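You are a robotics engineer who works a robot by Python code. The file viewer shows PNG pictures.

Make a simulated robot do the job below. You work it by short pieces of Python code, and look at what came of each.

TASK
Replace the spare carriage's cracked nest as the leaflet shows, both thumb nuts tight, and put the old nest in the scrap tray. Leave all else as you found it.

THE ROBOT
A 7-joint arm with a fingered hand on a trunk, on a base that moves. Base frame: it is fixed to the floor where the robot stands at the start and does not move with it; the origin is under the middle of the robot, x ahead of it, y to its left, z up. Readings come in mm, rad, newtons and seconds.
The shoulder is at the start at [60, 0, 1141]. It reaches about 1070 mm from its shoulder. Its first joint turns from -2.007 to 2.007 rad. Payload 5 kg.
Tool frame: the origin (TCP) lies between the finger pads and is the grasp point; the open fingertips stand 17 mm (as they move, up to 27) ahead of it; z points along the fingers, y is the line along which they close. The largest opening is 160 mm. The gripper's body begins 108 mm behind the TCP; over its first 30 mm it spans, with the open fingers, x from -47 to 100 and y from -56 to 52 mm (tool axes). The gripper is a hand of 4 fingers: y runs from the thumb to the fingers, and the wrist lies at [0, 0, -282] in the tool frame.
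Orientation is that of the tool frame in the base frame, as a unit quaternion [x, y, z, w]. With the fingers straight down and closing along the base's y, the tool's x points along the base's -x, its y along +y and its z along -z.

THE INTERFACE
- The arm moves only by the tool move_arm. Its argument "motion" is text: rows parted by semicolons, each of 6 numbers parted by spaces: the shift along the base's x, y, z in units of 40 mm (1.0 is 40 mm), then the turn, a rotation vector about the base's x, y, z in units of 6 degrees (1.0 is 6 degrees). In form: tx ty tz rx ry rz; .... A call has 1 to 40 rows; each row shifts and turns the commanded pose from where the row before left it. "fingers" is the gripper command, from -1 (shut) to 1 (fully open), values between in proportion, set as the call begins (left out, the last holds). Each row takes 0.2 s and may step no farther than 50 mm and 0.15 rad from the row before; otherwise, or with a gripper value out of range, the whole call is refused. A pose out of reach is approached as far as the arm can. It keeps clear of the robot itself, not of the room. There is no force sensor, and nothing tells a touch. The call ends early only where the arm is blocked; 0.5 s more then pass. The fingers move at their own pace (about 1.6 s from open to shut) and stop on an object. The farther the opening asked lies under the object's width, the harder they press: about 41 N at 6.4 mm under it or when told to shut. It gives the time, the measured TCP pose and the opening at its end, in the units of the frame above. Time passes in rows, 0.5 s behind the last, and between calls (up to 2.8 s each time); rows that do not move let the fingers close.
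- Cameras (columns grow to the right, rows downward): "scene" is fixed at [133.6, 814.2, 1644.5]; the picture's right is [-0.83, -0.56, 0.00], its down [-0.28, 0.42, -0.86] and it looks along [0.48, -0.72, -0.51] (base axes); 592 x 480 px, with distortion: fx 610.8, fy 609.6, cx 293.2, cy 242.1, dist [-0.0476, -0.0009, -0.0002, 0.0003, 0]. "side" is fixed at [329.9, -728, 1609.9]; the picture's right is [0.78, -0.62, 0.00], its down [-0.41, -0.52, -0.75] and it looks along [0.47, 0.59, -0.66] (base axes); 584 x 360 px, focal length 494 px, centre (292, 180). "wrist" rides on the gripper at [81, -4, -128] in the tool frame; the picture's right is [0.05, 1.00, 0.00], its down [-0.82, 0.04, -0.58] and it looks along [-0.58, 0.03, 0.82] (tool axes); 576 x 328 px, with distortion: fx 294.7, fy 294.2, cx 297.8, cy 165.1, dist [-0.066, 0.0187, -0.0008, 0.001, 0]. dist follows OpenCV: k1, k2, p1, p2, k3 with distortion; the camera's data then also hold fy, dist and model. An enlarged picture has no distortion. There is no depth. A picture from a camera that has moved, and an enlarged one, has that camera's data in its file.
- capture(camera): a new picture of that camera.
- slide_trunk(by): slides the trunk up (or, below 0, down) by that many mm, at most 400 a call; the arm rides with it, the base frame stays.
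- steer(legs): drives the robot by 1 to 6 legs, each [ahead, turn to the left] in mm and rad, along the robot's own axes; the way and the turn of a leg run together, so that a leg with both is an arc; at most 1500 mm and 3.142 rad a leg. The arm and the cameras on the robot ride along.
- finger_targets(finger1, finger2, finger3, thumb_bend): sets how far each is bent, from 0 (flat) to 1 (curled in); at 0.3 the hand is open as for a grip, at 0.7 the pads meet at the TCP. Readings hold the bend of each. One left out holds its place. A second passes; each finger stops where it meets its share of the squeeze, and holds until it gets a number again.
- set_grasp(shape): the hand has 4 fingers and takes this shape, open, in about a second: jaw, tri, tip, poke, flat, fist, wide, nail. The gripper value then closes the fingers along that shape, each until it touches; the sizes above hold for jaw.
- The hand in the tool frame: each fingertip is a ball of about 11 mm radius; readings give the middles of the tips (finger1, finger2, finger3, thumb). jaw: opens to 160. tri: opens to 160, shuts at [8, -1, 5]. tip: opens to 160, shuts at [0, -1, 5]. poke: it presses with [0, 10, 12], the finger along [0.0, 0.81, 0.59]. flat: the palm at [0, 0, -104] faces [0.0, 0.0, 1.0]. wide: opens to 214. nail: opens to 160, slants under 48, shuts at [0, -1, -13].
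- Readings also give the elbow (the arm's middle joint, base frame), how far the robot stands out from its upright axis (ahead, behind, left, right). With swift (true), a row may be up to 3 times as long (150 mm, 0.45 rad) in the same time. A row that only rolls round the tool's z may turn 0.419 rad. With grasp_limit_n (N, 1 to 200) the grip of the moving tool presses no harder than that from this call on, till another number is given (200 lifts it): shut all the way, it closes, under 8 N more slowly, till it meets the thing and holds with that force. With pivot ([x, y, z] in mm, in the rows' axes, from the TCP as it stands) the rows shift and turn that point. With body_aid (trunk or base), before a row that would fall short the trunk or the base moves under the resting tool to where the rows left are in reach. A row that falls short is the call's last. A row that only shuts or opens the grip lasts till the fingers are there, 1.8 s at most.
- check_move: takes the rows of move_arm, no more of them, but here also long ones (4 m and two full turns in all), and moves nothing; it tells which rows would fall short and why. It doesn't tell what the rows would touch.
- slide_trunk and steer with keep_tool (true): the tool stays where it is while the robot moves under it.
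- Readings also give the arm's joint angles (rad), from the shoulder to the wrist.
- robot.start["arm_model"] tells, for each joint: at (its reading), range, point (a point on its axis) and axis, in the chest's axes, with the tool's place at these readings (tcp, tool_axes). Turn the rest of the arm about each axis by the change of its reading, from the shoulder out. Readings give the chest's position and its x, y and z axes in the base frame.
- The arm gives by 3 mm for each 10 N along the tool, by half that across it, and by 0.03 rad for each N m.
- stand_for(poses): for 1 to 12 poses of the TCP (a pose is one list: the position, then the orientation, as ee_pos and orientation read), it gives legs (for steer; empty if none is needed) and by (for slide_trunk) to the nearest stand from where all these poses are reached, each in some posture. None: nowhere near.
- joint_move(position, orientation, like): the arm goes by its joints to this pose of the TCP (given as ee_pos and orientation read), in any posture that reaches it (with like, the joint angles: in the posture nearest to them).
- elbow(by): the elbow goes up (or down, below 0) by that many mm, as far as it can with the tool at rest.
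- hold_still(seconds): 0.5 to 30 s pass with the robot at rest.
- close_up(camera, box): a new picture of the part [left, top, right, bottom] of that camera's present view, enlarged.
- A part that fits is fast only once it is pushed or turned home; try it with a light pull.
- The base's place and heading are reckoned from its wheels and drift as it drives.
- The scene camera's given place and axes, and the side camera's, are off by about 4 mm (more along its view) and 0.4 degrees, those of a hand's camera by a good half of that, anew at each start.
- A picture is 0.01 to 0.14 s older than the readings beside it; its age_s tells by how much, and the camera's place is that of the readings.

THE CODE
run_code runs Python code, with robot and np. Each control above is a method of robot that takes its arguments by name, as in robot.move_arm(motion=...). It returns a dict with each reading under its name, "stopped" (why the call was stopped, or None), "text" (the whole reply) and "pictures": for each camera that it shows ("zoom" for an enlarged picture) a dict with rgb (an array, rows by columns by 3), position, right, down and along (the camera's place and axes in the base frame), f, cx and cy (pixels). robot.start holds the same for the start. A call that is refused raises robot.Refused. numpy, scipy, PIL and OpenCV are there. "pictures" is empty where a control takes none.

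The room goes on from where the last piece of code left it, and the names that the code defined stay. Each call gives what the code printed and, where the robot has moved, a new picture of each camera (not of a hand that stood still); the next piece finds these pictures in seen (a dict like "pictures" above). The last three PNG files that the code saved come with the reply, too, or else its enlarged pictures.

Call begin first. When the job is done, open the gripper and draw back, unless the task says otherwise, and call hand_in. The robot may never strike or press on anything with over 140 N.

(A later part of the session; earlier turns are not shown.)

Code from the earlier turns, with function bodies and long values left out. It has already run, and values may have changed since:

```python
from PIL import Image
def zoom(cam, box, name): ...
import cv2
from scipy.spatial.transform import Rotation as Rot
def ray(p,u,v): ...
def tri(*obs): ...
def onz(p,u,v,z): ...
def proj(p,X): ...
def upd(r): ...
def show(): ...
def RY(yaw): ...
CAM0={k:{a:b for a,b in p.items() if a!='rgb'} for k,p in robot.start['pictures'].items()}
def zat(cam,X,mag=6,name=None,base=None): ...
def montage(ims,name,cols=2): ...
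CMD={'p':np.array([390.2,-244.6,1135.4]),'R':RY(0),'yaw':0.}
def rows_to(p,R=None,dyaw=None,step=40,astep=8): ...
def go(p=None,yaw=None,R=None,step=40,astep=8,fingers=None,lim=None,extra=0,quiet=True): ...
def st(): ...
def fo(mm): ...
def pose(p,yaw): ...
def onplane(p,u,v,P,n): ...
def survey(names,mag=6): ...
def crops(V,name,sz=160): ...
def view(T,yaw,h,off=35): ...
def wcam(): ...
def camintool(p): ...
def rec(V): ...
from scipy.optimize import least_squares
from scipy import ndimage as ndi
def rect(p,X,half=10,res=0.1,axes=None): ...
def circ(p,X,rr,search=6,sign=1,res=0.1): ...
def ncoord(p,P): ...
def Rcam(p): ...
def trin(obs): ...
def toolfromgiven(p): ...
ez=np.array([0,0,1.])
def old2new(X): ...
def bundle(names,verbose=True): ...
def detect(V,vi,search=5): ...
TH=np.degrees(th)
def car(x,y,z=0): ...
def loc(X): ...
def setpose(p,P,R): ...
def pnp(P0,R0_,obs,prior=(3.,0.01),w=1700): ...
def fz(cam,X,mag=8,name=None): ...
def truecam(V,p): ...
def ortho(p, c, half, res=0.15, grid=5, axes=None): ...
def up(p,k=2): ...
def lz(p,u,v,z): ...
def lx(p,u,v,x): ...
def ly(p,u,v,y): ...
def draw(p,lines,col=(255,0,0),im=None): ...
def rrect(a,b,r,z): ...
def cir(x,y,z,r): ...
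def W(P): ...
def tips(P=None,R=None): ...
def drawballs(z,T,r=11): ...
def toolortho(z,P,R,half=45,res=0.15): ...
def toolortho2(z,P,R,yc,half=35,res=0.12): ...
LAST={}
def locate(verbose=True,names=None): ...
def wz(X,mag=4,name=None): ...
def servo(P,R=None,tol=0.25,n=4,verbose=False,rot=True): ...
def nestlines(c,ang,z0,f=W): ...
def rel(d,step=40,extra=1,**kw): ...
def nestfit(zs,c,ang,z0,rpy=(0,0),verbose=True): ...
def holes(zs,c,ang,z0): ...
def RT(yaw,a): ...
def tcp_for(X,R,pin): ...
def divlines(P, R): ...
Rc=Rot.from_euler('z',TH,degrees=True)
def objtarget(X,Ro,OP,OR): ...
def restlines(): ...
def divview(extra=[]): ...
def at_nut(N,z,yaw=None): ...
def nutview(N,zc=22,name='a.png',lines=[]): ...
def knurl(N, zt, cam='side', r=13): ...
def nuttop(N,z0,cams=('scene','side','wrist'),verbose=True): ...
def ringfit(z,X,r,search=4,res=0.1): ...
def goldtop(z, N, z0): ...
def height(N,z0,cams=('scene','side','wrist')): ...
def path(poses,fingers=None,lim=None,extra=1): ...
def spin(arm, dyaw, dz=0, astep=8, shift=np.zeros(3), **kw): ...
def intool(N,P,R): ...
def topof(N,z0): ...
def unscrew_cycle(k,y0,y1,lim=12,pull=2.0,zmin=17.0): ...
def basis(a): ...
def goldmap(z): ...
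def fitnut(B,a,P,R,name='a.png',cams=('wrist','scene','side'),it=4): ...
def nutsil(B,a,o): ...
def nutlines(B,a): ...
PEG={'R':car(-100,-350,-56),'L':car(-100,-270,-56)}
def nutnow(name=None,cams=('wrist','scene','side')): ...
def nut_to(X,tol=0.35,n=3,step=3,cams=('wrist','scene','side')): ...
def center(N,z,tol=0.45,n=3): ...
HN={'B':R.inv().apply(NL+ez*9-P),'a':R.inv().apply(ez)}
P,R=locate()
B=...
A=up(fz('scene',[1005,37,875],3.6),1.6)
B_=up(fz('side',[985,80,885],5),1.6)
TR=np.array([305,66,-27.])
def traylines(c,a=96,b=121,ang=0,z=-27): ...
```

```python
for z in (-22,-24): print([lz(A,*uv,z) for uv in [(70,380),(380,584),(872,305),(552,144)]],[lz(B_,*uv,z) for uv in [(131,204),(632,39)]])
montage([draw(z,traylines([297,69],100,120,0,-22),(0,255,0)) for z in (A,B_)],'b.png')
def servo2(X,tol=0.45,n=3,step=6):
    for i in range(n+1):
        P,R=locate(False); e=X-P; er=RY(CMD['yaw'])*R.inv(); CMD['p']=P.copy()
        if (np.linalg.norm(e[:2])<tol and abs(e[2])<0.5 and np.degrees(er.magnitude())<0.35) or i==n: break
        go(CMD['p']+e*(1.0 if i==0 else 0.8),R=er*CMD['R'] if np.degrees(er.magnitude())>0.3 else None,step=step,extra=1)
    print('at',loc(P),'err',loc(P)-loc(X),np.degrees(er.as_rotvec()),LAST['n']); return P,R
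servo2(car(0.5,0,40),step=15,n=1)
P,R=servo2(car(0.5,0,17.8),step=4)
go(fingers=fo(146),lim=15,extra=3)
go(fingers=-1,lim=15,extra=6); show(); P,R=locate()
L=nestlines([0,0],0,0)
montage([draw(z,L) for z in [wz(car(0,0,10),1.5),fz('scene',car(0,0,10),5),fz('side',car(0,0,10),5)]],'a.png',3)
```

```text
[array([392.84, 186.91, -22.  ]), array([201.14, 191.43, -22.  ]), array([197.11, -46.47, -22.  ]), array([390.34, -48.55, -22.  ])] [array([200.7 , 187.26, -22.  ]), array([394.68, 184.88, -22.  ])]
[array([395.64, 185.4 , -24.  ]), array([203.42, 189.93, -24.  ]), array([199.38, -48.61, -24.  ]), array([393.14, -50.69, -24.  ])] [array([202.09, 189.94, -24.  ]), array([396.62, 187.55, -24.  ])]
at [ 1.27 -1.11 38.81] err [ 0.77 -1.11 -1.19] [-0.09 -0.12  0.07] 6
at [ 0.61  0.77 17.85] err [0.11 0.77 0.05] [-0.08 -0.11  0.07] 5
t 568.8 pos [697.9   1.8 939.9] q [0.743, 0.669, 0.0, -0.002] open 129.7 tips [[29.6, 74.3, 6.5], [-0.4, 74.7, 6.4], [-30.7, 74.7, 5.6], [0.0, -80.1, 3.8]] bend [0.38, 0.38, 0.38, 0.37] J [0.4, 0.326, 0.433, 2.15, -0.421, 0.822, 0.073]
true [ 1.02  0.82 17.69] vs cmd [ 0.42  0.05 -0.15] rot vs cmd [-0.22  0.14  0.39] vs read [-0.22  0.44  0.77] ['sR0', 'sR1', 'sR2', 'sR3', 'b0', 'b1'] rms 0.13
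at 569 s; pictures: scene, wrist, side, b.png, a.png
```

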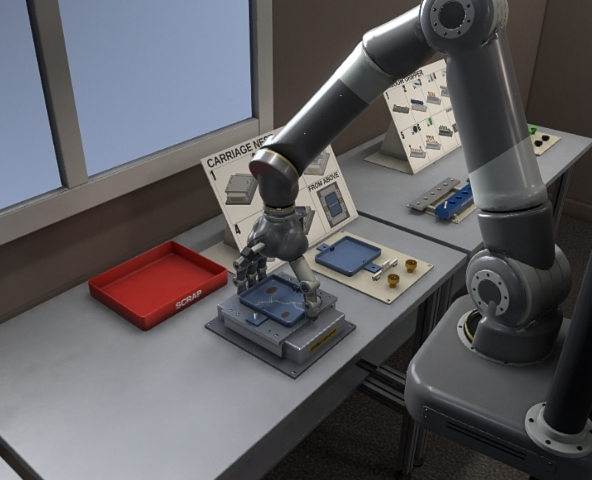

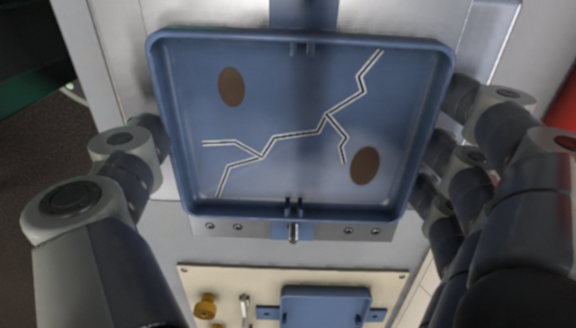

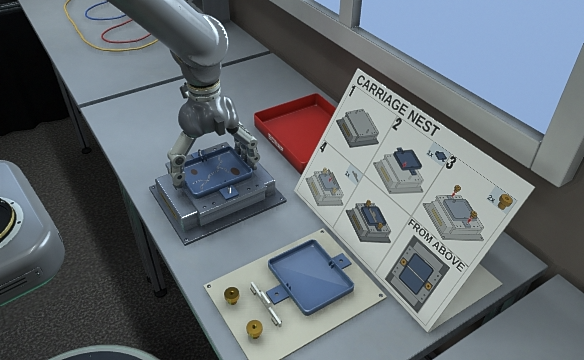

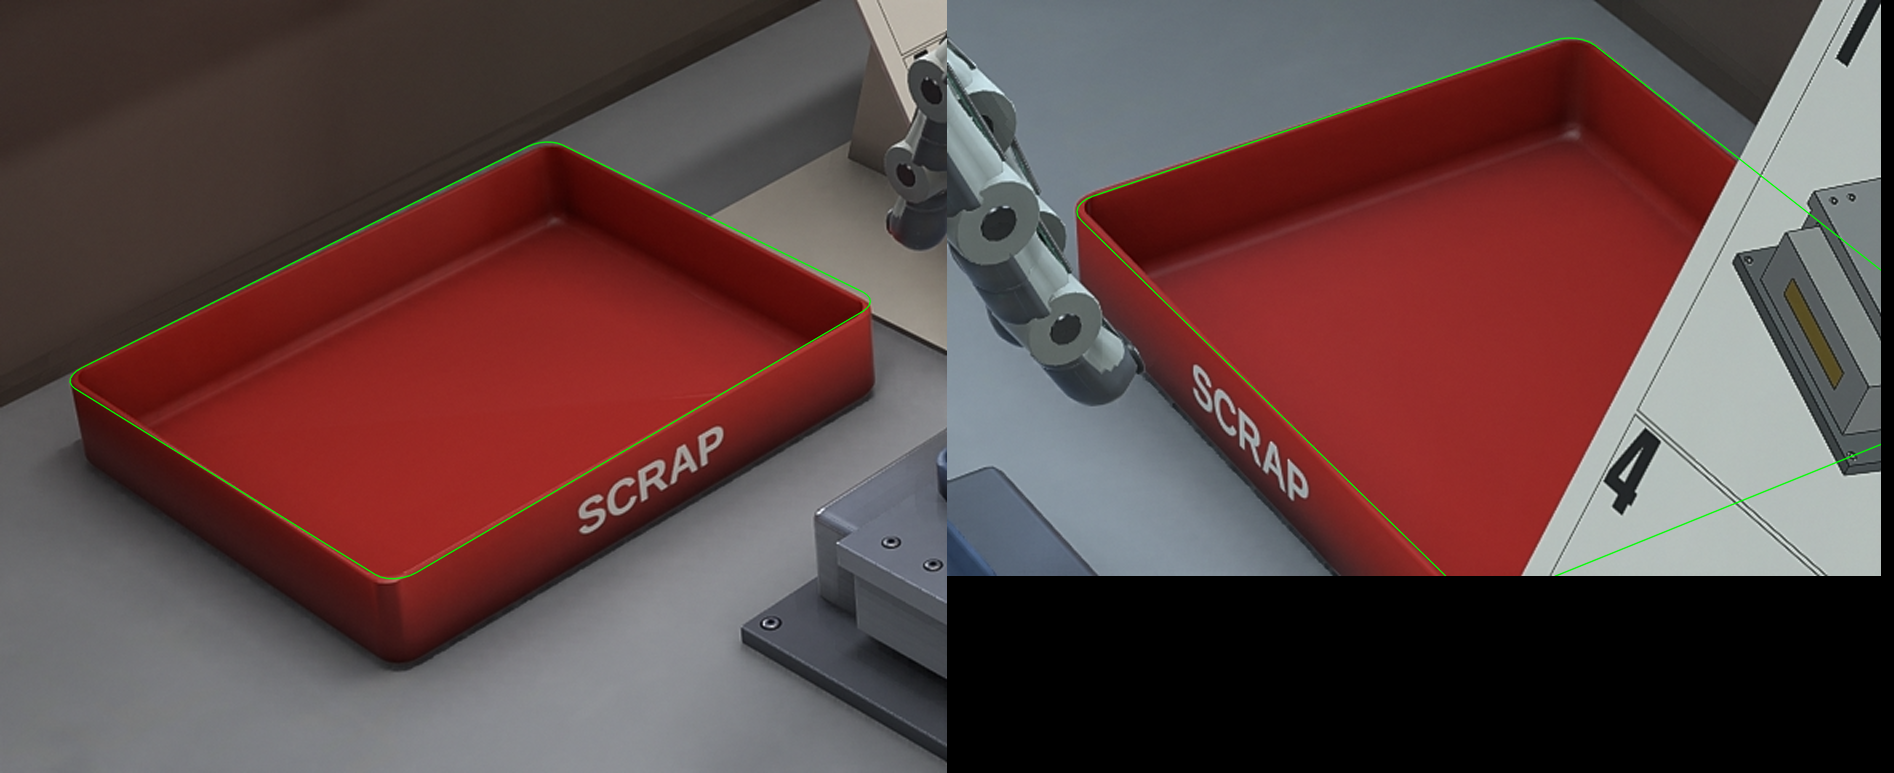

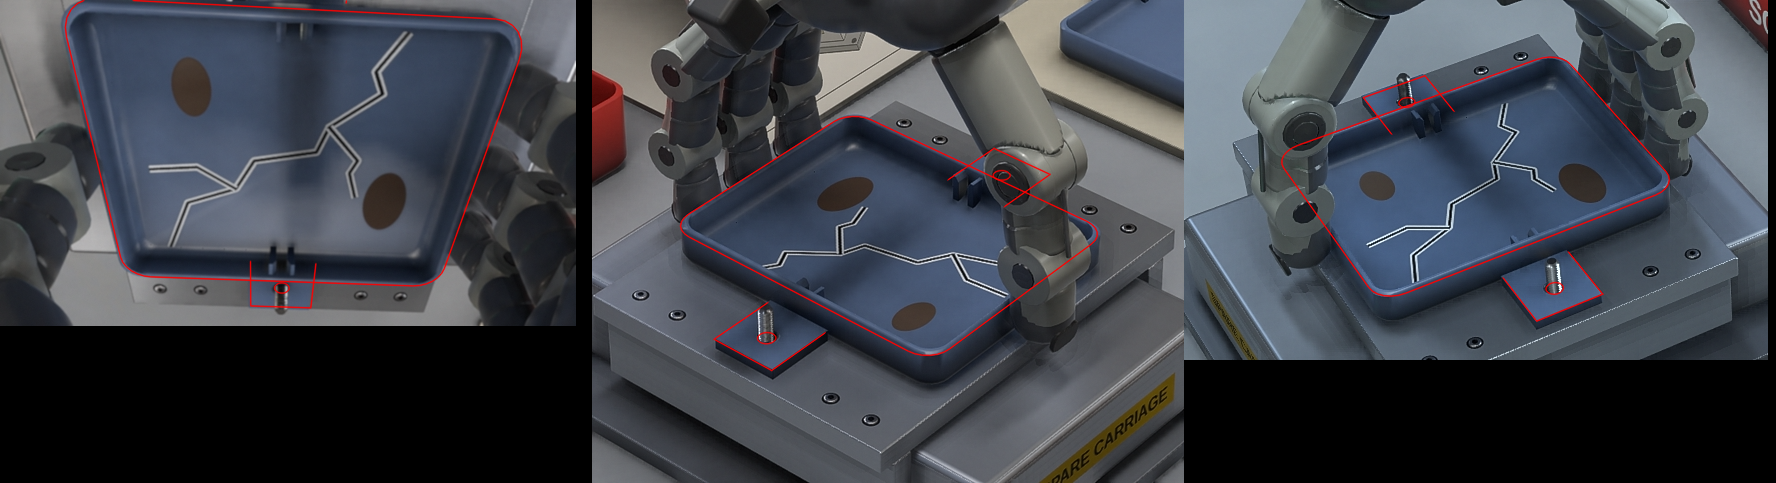

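```python
Pg,Rg=P,R
NP=Rg.inv().apply(car(0,0,0)-Pg); NRr=Rg.inv()*Rc
def nestL(P,R):
    L=[rrect(68,55,11,16),cir(0,72,4.5,3.6),cir(0,-72,4.5,3.6)]+[np.array([[-15,55*s,5],[-15,85.5*s,5],[15,85.5*s,5],[15,55*s,5]]) for s in (1,-1)]
    return [P+R.apply(l) for l in L]
def nestview(name='a.png'):
    P,R=LAST['P'],LAST['R']; X=P+R.apply(NP); L=nestL(X,R*NRr)
    montage([draw(z,L) for z in [wz(X+ez*10,1.5),fz('scene',X+ez*10,5),fz('side',X+ez*10,5)]],name,3)
rel([0.3,-0.3,6],step=1.2); locate(); show(); nestview('b.png')
rel([0,0,6],step=1.5); locate(); nestview('a.png')
```

```text
true [ 0.75  0.52 22.7 ] vs cmd [-0.16  0.05 -1.15] rot vs cmd [-0.21  0.03  0.44] vs read [-0.75 -0.12  0.3 ] ['sR0', 'sR1', 'sR2', 'b0', 'b1'] rms 0.09
t 570.3 pos [697.7   1.8 944.6] q [0.743, 0.669, 0.0, -0.001] open 129.6 tips [[29.6, 74.3, 6.5], [-0.4, 74.7, 6.4], [-30.7, 74.7, 5.6], [-0.2, -79.4, 3.0]] bend [0.38, 0.38, 0.38, 0.37] J [0.405, 0.314, 0.438, 2.15, -0.414, 0.833, 0.059]
true [ 0.84  0.3  29.37] vs cmd [-0.07 -0.18 -0.47] rot vs cmd [-0.16  0.02  0.44] vs read [ 0.03  0.13 -1.1 ] ['b0', 'b1'] rms 0.02
at 571 s; pictures: scene, wrist, side, b.png, a.png
```

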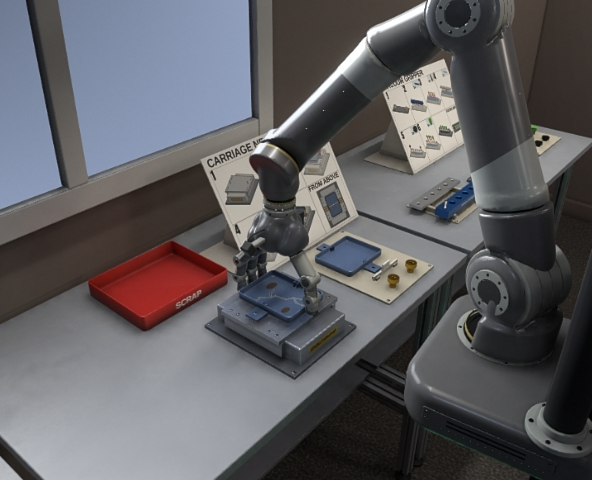

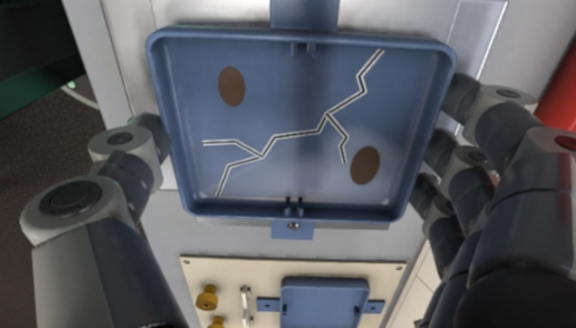

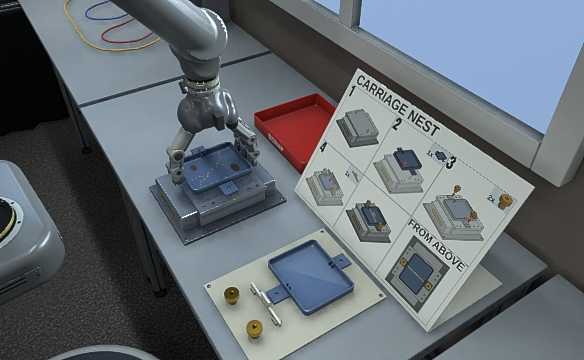

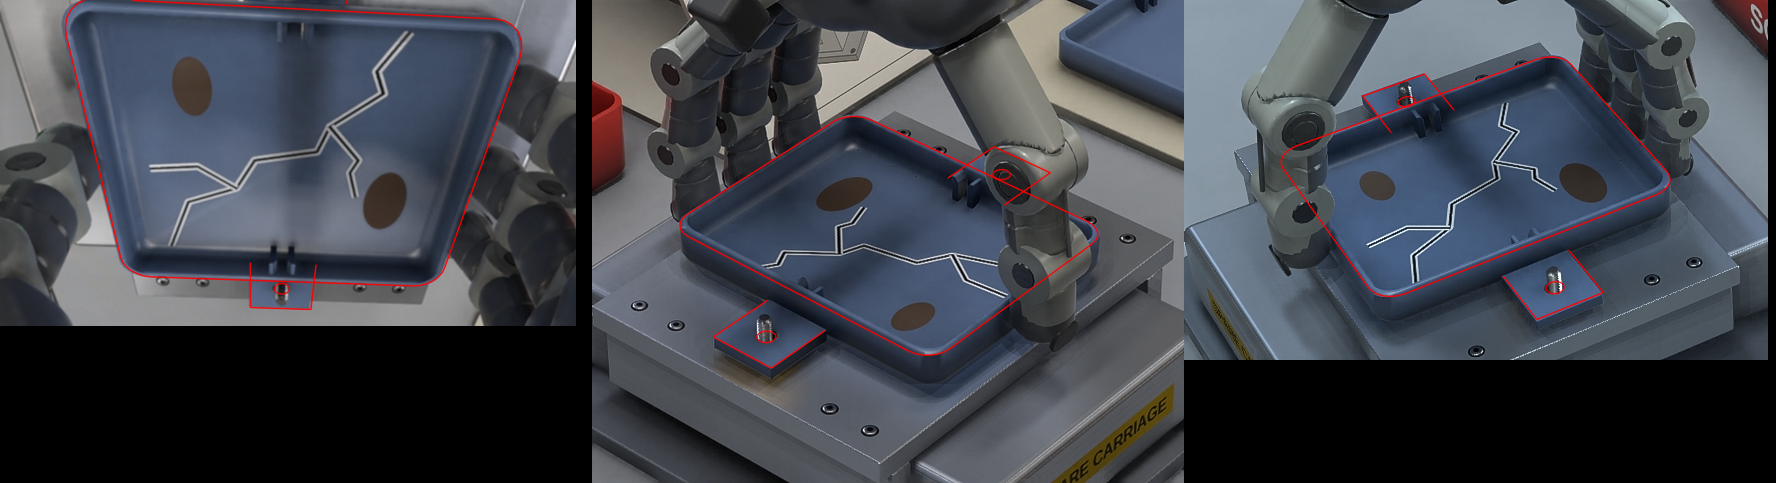

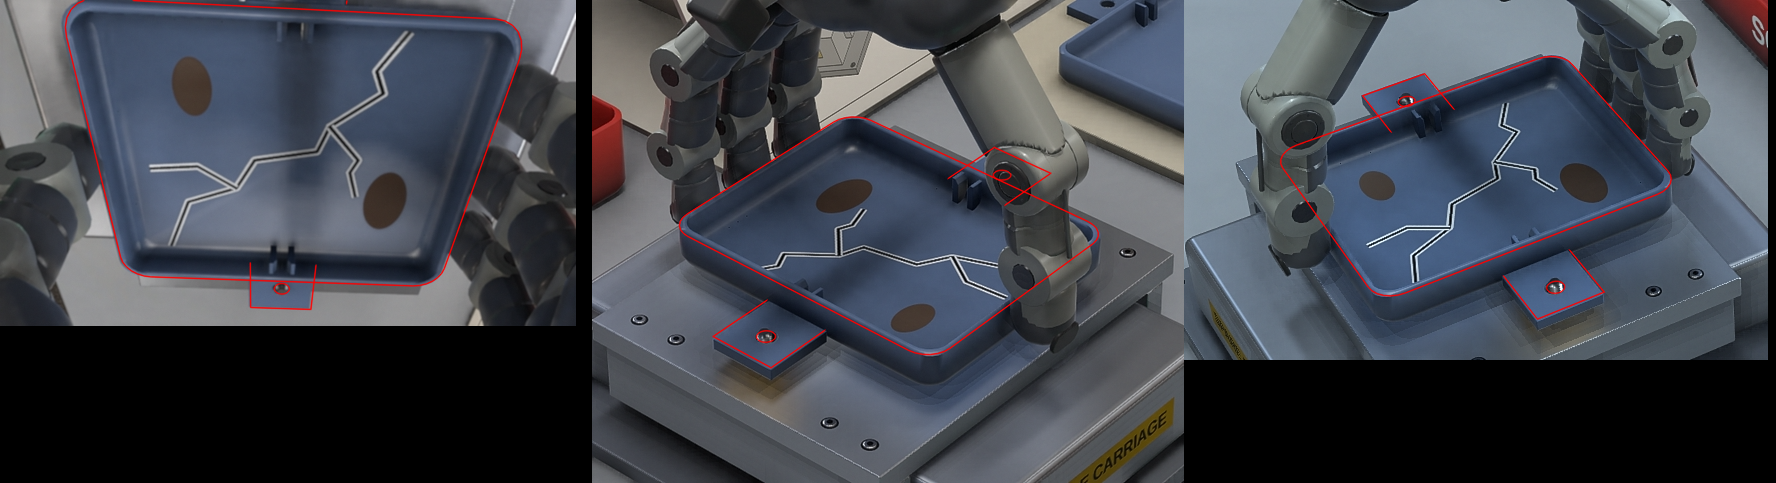

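```python
rel([0,0,12],step=2); rel([0,0,35],step=10); P,R=locate(); CMD['p']=P.copy()
go(car(120,60,76),yaw=TH-0.6,step=20,astep=6)
go(car(296,70,50),step=20,extra=1,quiet=False)
go(car(296,70,8),step=10,extra=1,quiet=False); show()
P,R=locate(); X=P+R.apply(NP); L=nestL(X,R*NRr)
T=traylines([296,70],100,120,-0.6,-22)
montage([draw(z,T,(0,255,0),draw(z,L)) for z in [wz(X+ez*10,1.1),fz('scene',X+ez*0,3.3),fz('side',X+ez*0,4)]],'a.png',3)
```

```text
true [ 0.4  -0.65 77.76] vs cmd [-0.51 -1.12  0.92] rot vs cmd [-0.12 -0.05  0.55] vs read [-0.19  0.44 -0.13] ['b0', 'b1'] rms 0.07
t 580.1 pos [996.4  41.9 973.4] err [-1.71  1.79  1.35] yaw -6.5 aerr [0.28 0.01 0.22] open 129.5 J [0.173, 1.035, 0.531, 0.852, -0.941, 1.614, -1.696] roll [5.934, -1.222] chest [205.4, -0.0, 1139.9]
t 581.4 pos [998.   41.5 929.7] err [-0.11  1.39 -0.35] yaw -6.5 aerr [ 0.16 -0.09  0.22] open 129.3 J [0.178, 1.082, 0.527, 0.885, -0.923, 1.52, -1.648] roll [5.411, -1.396] chest [205.7, 0.1, 1139.9]
t 581.4 pos [998.   41.5 929.7] q [0.059, 0.998, 0.001, -0.002] open 129.3 tips [[30.1, 73.8, 7.7], [0.1, 74.0, 7.0], [-30.0, 74.4, 7.1], [-0.6, -81.7, 4.4]] bend [0.38, 0.38, 0.38, 0.37] J [0.178, 1.082, 0.527, 0.885, -0.923, 1.52, -1.648]
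true [296.1   71.28   7.34] vs cmd [ 0.1   1.28 -0.66] rot vs cmd [ 0.16 -0.01  0.23] vs read [0. 0. 0.] [] rms 0.00
at 581 s; pictures: scene, wrist, side, a.png
```

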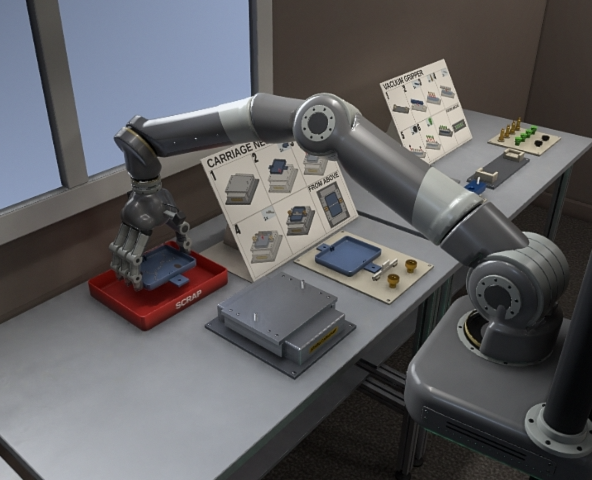

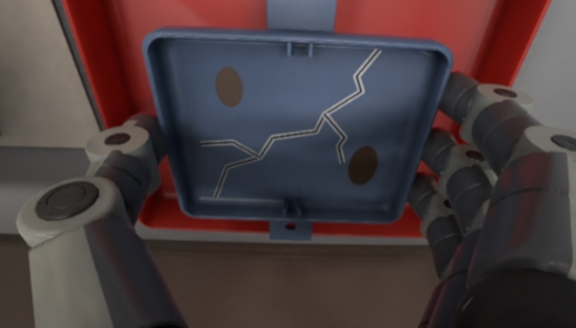

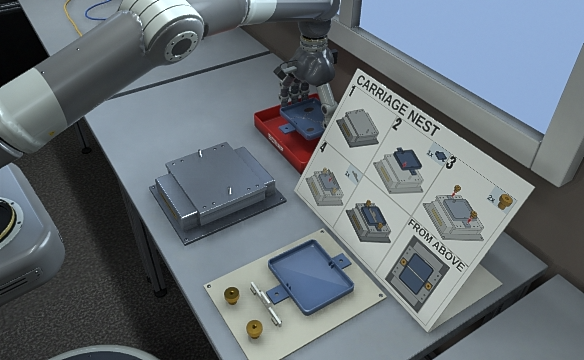

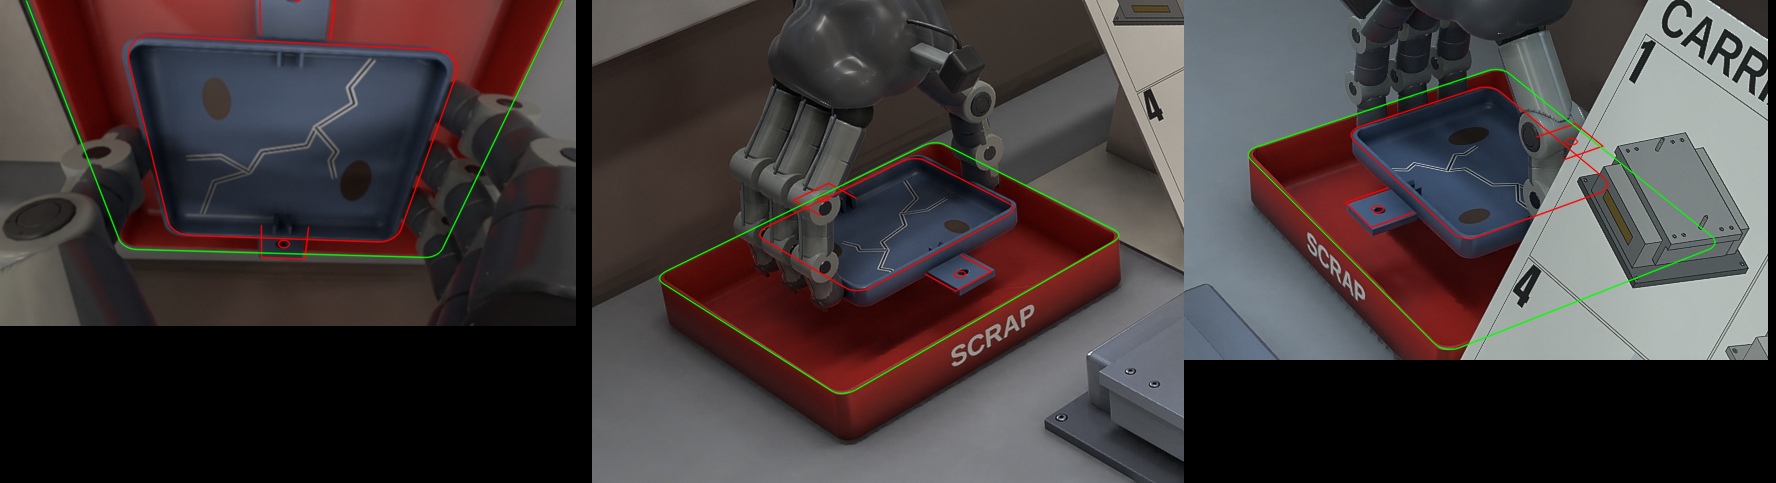

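```python
rel([0,0,-35],step=7); P,R=locate()
rel([0,0,-40.7-loc(P)[2]],step=2.5,extra=2); P,R=locate()
X=P+R.apply(NP); L=nestL(X,R*NRr)
i1=draw(fz('scene',X,3.3),L)
go(fingers=fo(156),extra=5); show()
rel([0,0,20],step=5); rel([0,0,70],step=15)
go(car(150,40,90),step=25,extra=1)
montage([i1,draw(fz('scene',X,3.3),T,(0,255,0))],'a.png')
```

```text
true [294.85  68.9  -26.09] vs cmd [-1.15 -1.1   0.91] rot vs cmd [0.16 0.02 0.29] vs read [0. 0. 0.] [] rms 0.00
true [294.3   70.54 -40.35] vs cmd [-1.7   0.54  1.26] rot vs cmd [ 0.25 -0.16  0.23] vs read [0. 0. 0.] [] rms 0.00
t 586.7 pos [996.8  39.6 879.5] q [0.059, 0.998, 0.001, -0.002] open 156.4 tips [[29.7, 87.2, 6.8], [0.5, 88.2, 5.7], [-29.9, 89.5, 6.4], [0.7, -89.7, 3.7]] bend [0.31, 0.31, 0.31, 0.31] J [0.194, 1.14, 0.552, 0.915, -0.942, 1.431, -1.588]
at 591 s; pictures: scene, wrist, side, a.png
```

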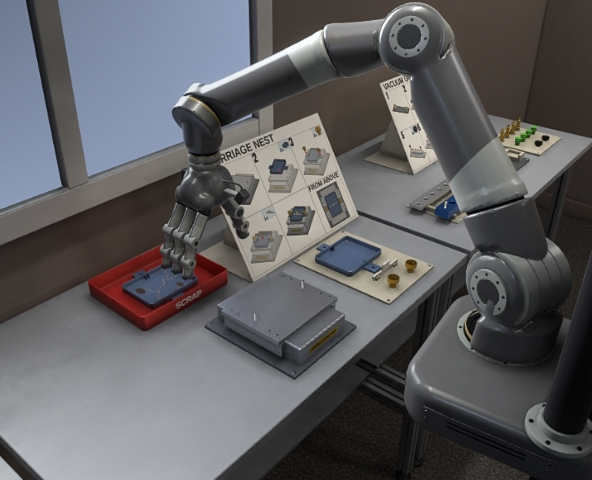

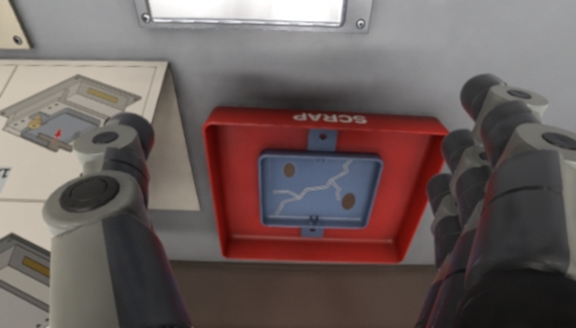

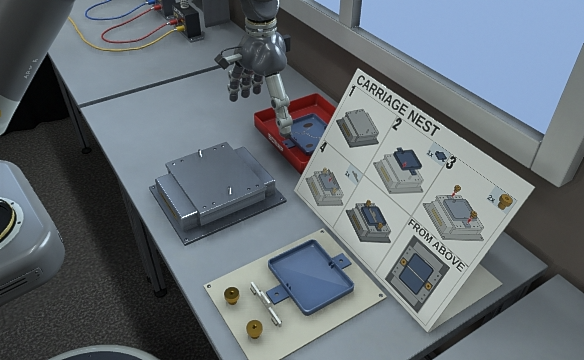

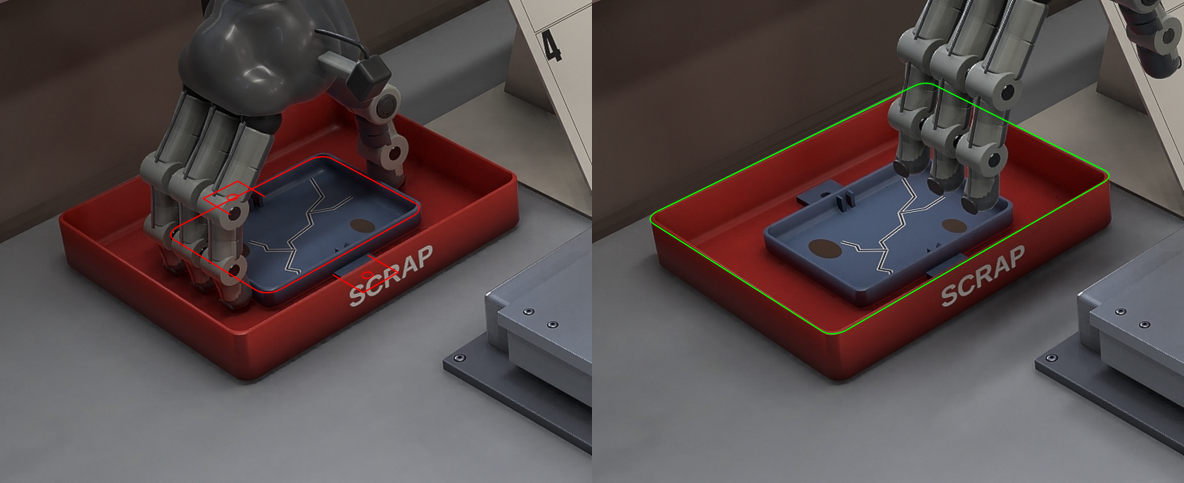

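```python
go(car(0,-100,90),yaw=TH,step=30)
go(car(30,-302,60),step=30,extra=1,quiet=False); P,R=locate()
EAR={'w':15.,'e':85.5,'t':5.}
def earpts(s,ol):
    # points and tangents on one ear (nest axes) for a camera at ol (nest axes)
    w,e,t=EAR['w'],EAR['e'],EAR['t']; P=[];T=[]
    for sx in (1,-1):
        for y in np.arange(60,84,2.):
            P.append([sx*w,s*y,t]);T.append([0,1,0])
            if sx*ol[0]>w+0.45*ol[2]: P.append([sx*w,s*y,0]);T.append([0,1,0])
    for x in np.arange(-13,13.1,2.):
        P.append([x,s*e,t]);T.append([1,0,0])
        if s*ol[1]>e+0.45*ol[2]: P.append([x,s*e,0]);T.append([1,0,0])
    P=np.array(P,float);T=np.array(T,float)
    d=ol-P; k=(17-P[:,2])/d[:,2]; Q=P+d*k[:,None]; hid=(np.abs(Q[:,1])<56.5)&(np.abs(Q[:,0])<69)
    return P[~hid],T[~hid]
def fitnest(X,Rn_,views,name='a.png',prior=(1.5,0.01),it=3,dims=False):
    zs=[]
    for cam,s in views:
        Pe=X+Rn_.apply([0,72*s,4]); zs.append((wz(Pe,6) if cam=='wrist' else fz(cam,Pe,14 if cam=='scene' else 12),s))
    for k in range(it):
        M=[]
        for zi,(z,s) in enumerate(zs):
            im=ndi.gaussian_filter(np.log(z['rgb'].astype(np.float32)+15),(0.8,0.8,0))
            Pl,Tl=earpts(s,Rn_.inv().apply(z['position']-X)); Pw=X+Rn_.apply(Pl); uv=proj(z,Pw); tv=proj(z,Pw+Rn_.apply(Tl))-uv
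            sc=z['f']/((Pw[0]-z['position'])@z['along'])
            for j in range(len(Pl)):
                tt=tv[j]/np.linalg.norm(tv[j]); nn=np.array([-tt[1],tt[0]]); ts=np.arange(-1,1.001,0.04)*(1.8 if k==0 else 1.0)*sc
                q=uv[j]+ts[:,None]*nn
                if q.min()<4 or q[:,0].max()>im.shape[1]-5 or q[:,1].max()>im.shape[0]-5: continue
                v=np.mean([[ndi.map_coordinates(im[...,c],[q[:,1]+o*tt[1],q[:,0]+o*tt[0]],order=1) for c in range(3)] for o in(-3,0,3)],0)
                g=np.linalg.norm(ndi.gaussian_filter1d(v,1.0/(ts[1]-ts[0]),axis=1,order=1),axis=0)/(ts[1]-ts[0])
                i0=g.argmax()
                if g[i0]>0.035 and 2<i0<len(ts)-3: M.append((zi,Pl[j],q[i0],nn,sc))
        def f(x):
            Xn=X+x[:3];Rr=Rot.from_rotvec(x[3:6]/100)*Rn_; out=[]
            for zi,(z,s) in enumerate(zs):
                m=[a for a in M if a[0]==zi]
                if not m: continue
                Pl=np.array([a[1] for a in m])
                if dims:
                    Pl=Pl.copy(); Pl[:,2]+=x[8]*(Pl[:,2]>1); a_=np.abs(Pl[:,0])>EAR['w']-0.01; Pl[a_,0]+=np.sign(Pl[a_,0])*x[6]; Pl[~a_,1]+=np.sign(Pl[~a_,1])*x[7]
                U=proj(z,Xn+Rr.apply(Pl)); out+=list(((U-np.array([a[2] for a in m]))*np.array([a[3] for a in m])).sum(1)/m[0][4])
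            return np.concatenate([out,x[:3]/prior[0]*0.15,x[3:6]/100/prior[1]*0.15,x[6:]*0.05])
        sol=least_squares(f,np.zeros(9),loss='cauchy',f_scale=0.2); X=X+sol.x[:3];Rn_=Rot.from_rotvec(sol.x[3:6]/100)*Rn_
        if dims: EAR['w']+=sol.x[6];EAR['e']+=sol.x[7];EAR['t']+=sol.x[8]
    res=sol.fun[:-9]
    H=[loc(X+Rn_.apply([0,72*s,0])) for s in (1,-1)]
    print('nest',loc(X),'rot(local)',np.degrees(Rc.inv().apply((Rn_*Rc.inv()).as_rotvec())),'holes',H[0],H[1],'pts',[sum(1 for m in M if m[0]==i) for i in range(len(zs))],'med %.2f inl %.2f'%(np.median(np.abs(res)),np.mean(np.abs(res)<0.3)))
    if name:
        ims=[]
        for zi,(z,s) in enumerate(zs):
            w,e,t=EAR['w'],EAR['e'],EAR['t']
            im=draw(z,[X+Rn_.apply(l) for l in [np.array([[-w,55*s,t],[-w,e*s,t],[w,e*s,t],[w,55*s,t]]),cir(0,72*s,t,3.9)]])
            for m in M:
                if m[0]==zi: cv2.circle(im,tuple(int(round(t)) for t in m[2]),1,(0,255,0),-1)
            ims.append(im)
        montage(ims,name,3)
    return X,Rn_
Xn,Rnn=fitnest(car(44.6,-302.6,-56),Rot.from_euler('z',-90,degrees=True)*Rc,[('wrist',1),('wrist',-1),('scene',-1),('side',-1),('side',1)],dims=True,it=4); print(EAR)
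```

```text
t 595.0 pos [ 695.2 -301.5  982.7] err [0.06 0.95 0.65] yaw -5.9 aerr [0.05 0.03 0.65] open 156.4 J [1.11, 0.492, 0.609, 1.82, -0.642, 1.103, -2.108] roll [6.283, -1.047] chest [204.8, 1.6, 1141.8]
true [  29.27 -301.21   60.33] vs cmd [-0.73  0.79  0.33] rot vs cmd [0.06 0.06 0.66] vs read [0.23 0.45 0.17] ['b2', 'b1'] rms 0.04
nest [  44.5  -302.41  -56.05] rot(local) [ -0.09  -0.09 -90.11] holes [ 116.5  -302.55  -56.05] [ -27.5  -302.28  -56.05] pts [32, 13, 64, 50, 24] med 0.04 inl 0.97
{'w': np.float64(15.013875040893357), 'e': np.float64(86.01808210071772), 't': np.float64(4.868935278973116)}
at 595 s; pictures: scene, wrist, side, a.png
```

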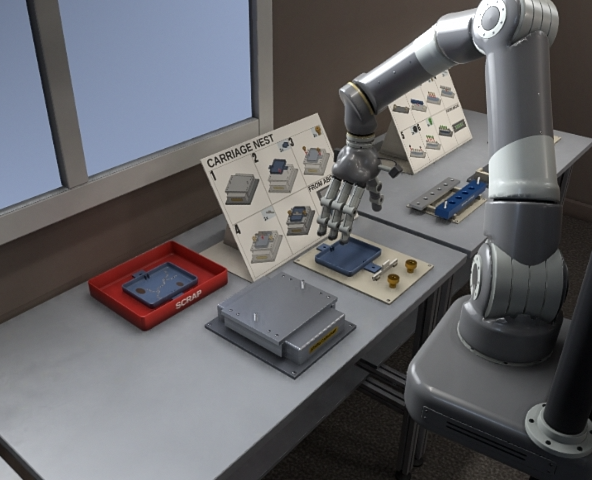

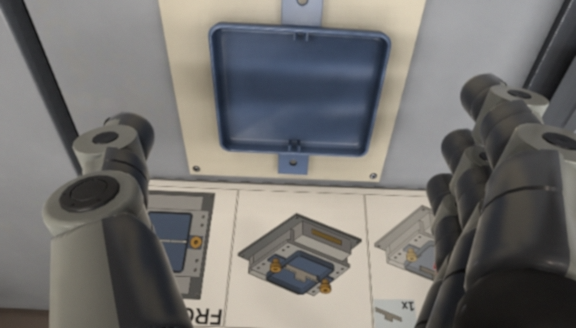

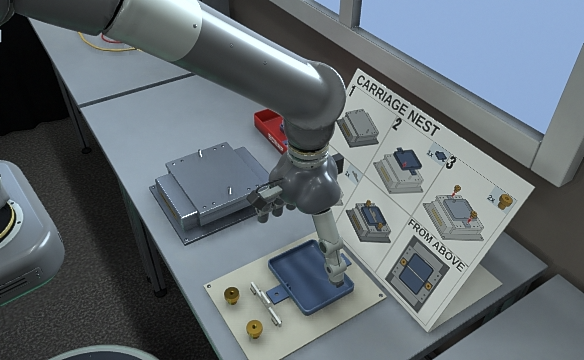

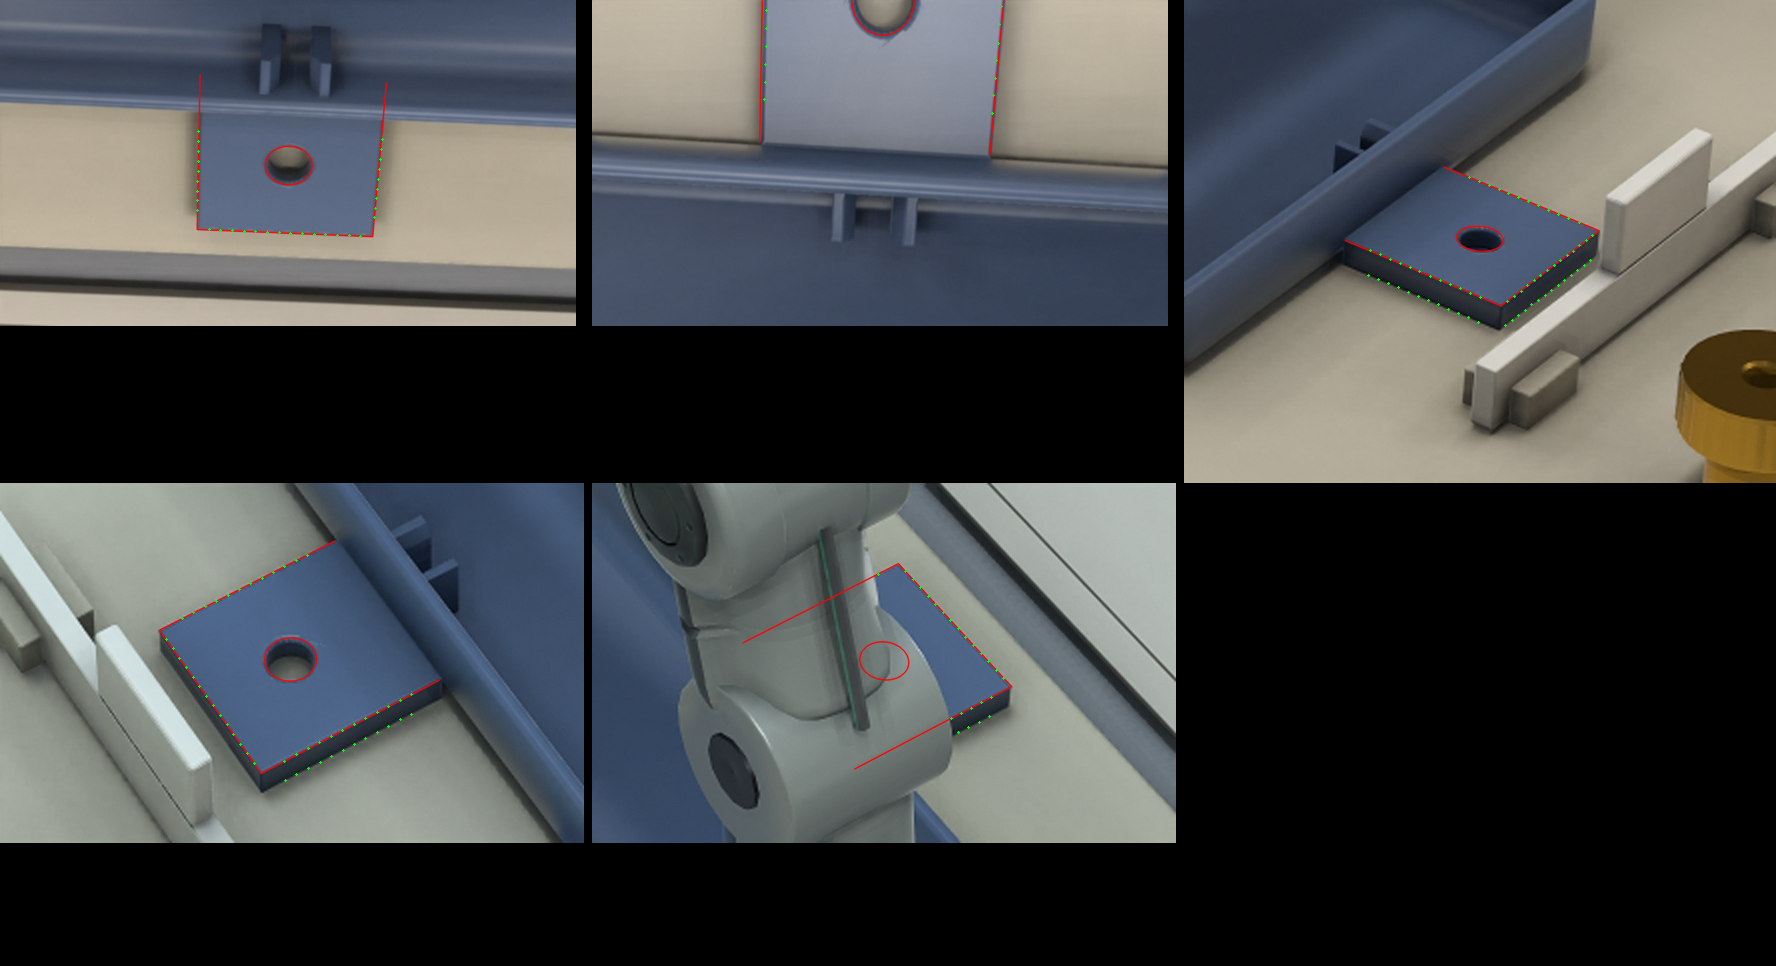

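```python
EAR={'w':15.,'e':86.,'t':4.9}
servo2(car(44.5,-301.7,-15),step=15,n=1)
P,R=servo2(car(44.5,-301.7,-38.1),step=4,n=2,tol=0.7)
go(fingers=fo(146),lim=15,extra=3)
go(fingers=-1,lim=15,extra=6); show(); P,R=locate()
NP=R.inv().apply(Xn-P); NRr=R.inv()*Rnn
rel([0,0,10],step=2.5); P,R=locate()
X,Rr=fitnest(P+R.apply(NP),R*NRr,[('wrist',1),('scene',-1),('side',-1),('side',1)],name=None); NP=R.inv().apply(X-P); NRr=R.inv()*Rr
print(NP,np.degrees((NRr).as_euler('xyz')))
rel([0,0,40],step=10); P,R=locate(); CMD['p']=P.copy()
go(car(30,-280,70),step=15)
go(car(0,0,70),yaw=TH-90,step=20,astep=6,extra=1,quiet=False); show()
P,R=locate()
NV=[('wrist',1),('wrist',-1),('scene',1),('scene',-1),('side',-1),('side',1)]
X,Rr=fitnest(P+R.apply(NP),R*NRr,NV,it=4,prior=(3,0.03)); NP=R.inv().apply(X-P); NRr=R.inv()*Rr; print(NP)
```

```text
at [  43.23 -302.01  -16.76] err [-1.27 -0.31 -1.76] [0.04 0.31 0.22] 2
at [  44.87 -301.3   -37.88] err [0.37 0.4  0.22] [-0.08 -0.26 -0.17] 1
t 602.7 pos [ 710.3 -303.9  883.6] q [0.05, 0.999, 0.0, -0.002] open 127.5 tips [[29.3, 73.7, 7.1], [0.1, 73.2, 5.5], [-29.8, 72.6, 6.6], [0.2, -80.7, 3.7]] bend [0.38, 0.39, 0.39, 0.37] J [1.019, 0.67, 0.524, 1.822, -0.702, 0.904, -1.951]
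true [  44.45 -301.5   -37.71] vs cmd [-0.42 -0.2   0.16] rot vs cmd [0.12 0.29 0.83] vs read [-0.15  0.06  0.52] ['b2', 'b1'] rms 0.02
true [  44.36 -301.57  -27.41] vs cmd [-0.51 -0.26  0.46] rot vs cmd [0.2  0.2  0.87] vs read [ 0.95 -0.24 -0.22] ['b2', 'b1'] rms 0.02
nest [  43.26 -302.89  -45.04] rot(local) [  0.12  -0.17 -90.41] holes [ 115.26 -303.4   -44.81] [ -28.74 -302.38  -45.27] pts [14, 64, 25, 23] med 0.08 inl 0.78
[ 1.05 -1.33 17.63] [-179.62    0.09  -89.37]
true [  43.14 -301.21   12.53] vs cmd [-1.73  0.1   0.4 ] rot vs cmd [0.1  0.19 0.91] vs read [0. 0. 0.] [] rms 0.00
t 609.9 pos [698.5   1.8 991.9] err [ 2.03  0.76 -0.15] yaw -95.9 aerr [ 0.08 -0.37  0.82] open 127.1 J [0.485, 0.229, 0.522, 2.114, -0.41, 0.97, -0.019] roll [3.142, -3.491] chest [206.0, 1.0, 1141.2]
t 609.9 pos [698.5   1.8 991.9] q [0.742, 0.671, 0.002, 0.001] open 127.1 tips [[29.3, 73.7, 7.1], [0.1, 73.2, 5.5], [-29.8, 72.6, 6.6], [0.2, -80.7, 3.7]] bend [0.38, 0.39, 0.39, 0.37] J [0.485, 0.229, 0.522, 2.114, -0.41, 0.97, -0.019]
true [ 1.1   0.98 70.76] vs cmd [1.1  0.98 0.76] rot vs cmd [ 0.15 -0.34  0.81] vs read [-0.64 -0.31  0.63] ['b0', 'b1'] rms 0.02
nest [-1.83  1.33 52.13] rot(local) [ -0.66   0.73 179.37] holes [ -2.61 -70.67  52.72] [-1.05 73.32 51.55] pts [28, 5, 17, 64, 24, 52] med 0.08 inl 0.78
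[ 0.3  -3.   18.62]
at 610 s; pictures: scene, wrist, side, a.png
```

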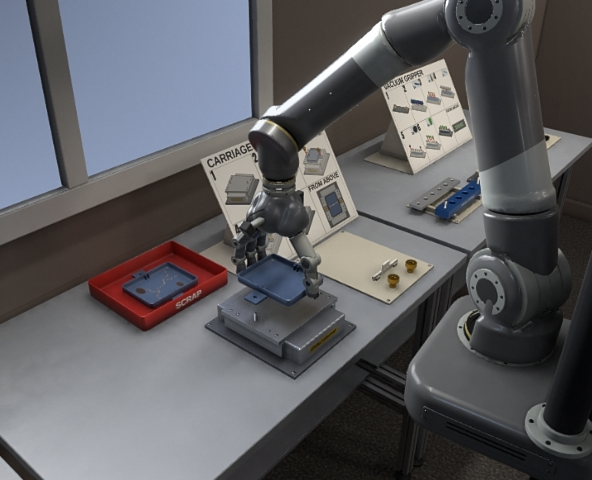

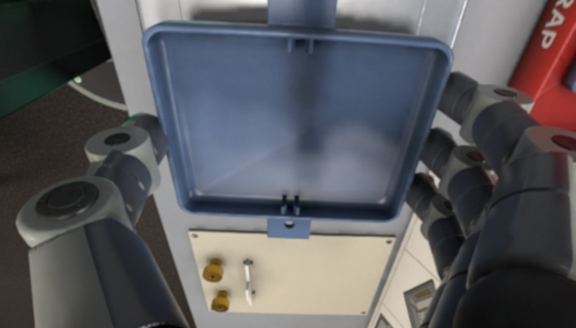

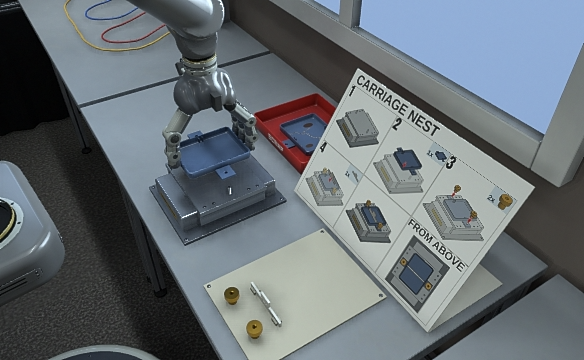

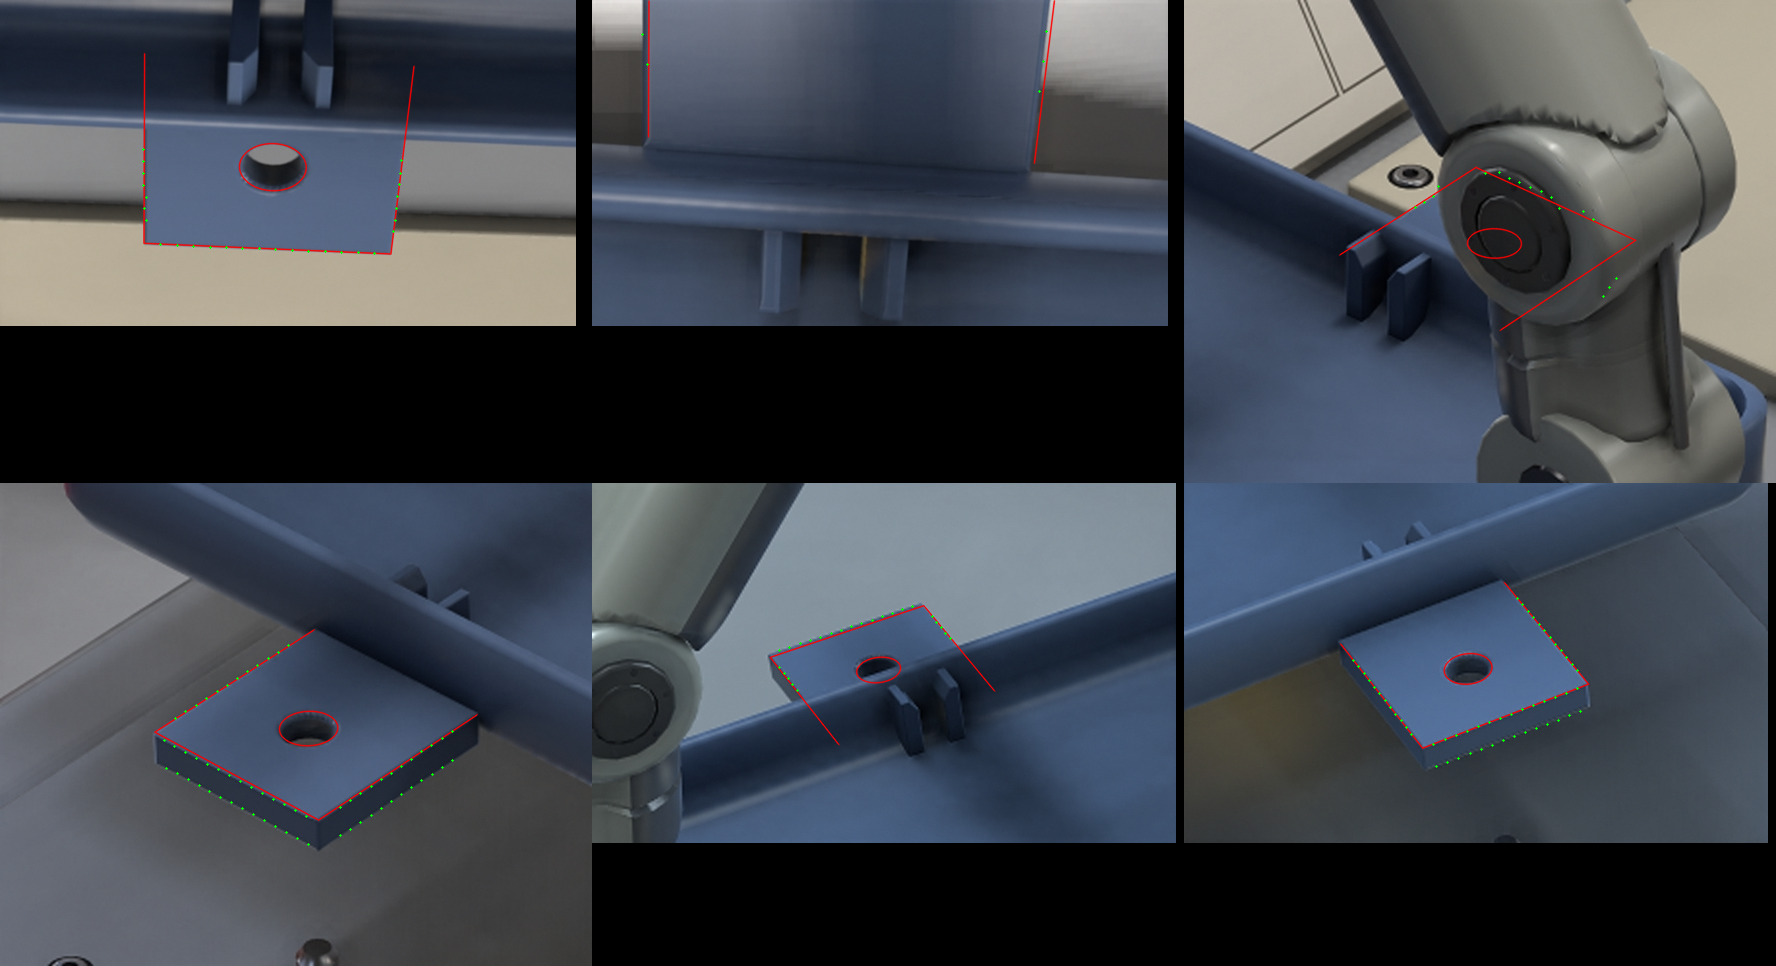

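```python
R180=Rc*Rot.from_euler('z',180,degrees=True)
NV=[('wrist',1),('scene',-1),('side',-1),('side',1)]
def nestnow(name=None):
    global NP,NRr
    P,R=locate(False); X,Rr=fitnest(P+R.apply(NP),R*NRr,NV,name=name,it=3,prior=(2,0.01)); NP=R.inv().apply(X-P); NRr=R.inv()*Rr
    print('    rot err',np.degrees(Rc.inv().apply((Rr*R180.inv()).as_rotvec())),'in tool',NP)
    return X,Rr,P,R
def nest_to(z,tol=0.4,n=3,step=4):
    for i in range(n+1):
        X,Rr,P,R=nestnow(); e=car(0,0,z)-X; er=R180*Rr.inv()
        H=np.array([loc(X+Rr.apply([0,72*s,0]))[:2]-[0,-72*s] for s in (1,-1)]); herr=np.linalg.norm(H,axis=1).max()
        if (herr<tol and abs(e[2])<0.8) or i==n: break
        g=1 if i==0 else 0.8; rv=er.as_rotvec()*g; rv[:2]*=0.7; er=Rot.from_rotvec(rv)
        dP=e*g+(X-P)-er.apply(X-P)
        go(CMD['p']+dP,R=er*CMD['R'],step=step,extra=1)
    return herr
nest_to(32,n=1,step=8)
herr=nest_to(23,tol=0.45); print(herr)
nestnow('a.png');
```

```text
nest [-1.77  1.3  52.08] rot(local) [ -0.74   0.75 179.34] holes [ -2.59 -70.69  52.68] [-0.95 73.29 51.49] pts [28, 64, 24, 52] med 0.05 inl 0.84
    rot err [-0.48 -0.47 -0.65] in tool [ 0.27 -2.94 18.67]
nest [-0.63  0.27 31.13] rot(local) [   0.38   -0.01 -179.98] holes [ -0.6  -71.73  31.14] [-0.65 72.27 31.12] pts [28, 64, 26, 52] med 0.04 inl 0.97
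    rot err [-0.01 -0.24  0.02] in tool [ 0.16 -3.19 18.12]
nest [-0.65  0.31 31.1 ] rot(local) [   0.42   -0.03 -179.95] holes [ -0.59 -71.69  31.12] [-0.72 72.31 31.08] pts [28, 64, 26, 52] med 0.05 inl 0.98
    rot err [-0.02 -0.27  0.05] in tool [ 0.21 -3.22 18.15]
nest [-0.06 -0.06 23.62] rot(local) [  -0.71   -0.   -179.84] holes [  0.13 -72.06  23.62] [-0.26 71.94 23.61] pts [28, 64, 26, 52] med 0.07 inl 0.92
    rot err [-0.    0.45  0.16] in tool [ 0.25 -3.28 18.14]
0.2651622530554657
nest [-0.05 -0.09 23.6 ] rot(local) [  -0.64    0.01 -179.83] holes [  0.15 -72.09  23.59] [-0.26 71.91 23.61] pts [28, 64, 26, 52] med 0.05 inl 0.95
    rot err [0.01 0.41 0.16] in tool [ 0.22 -3.27 18.15]
at 612 s; pictures: scene, wrist, side, a.png
```

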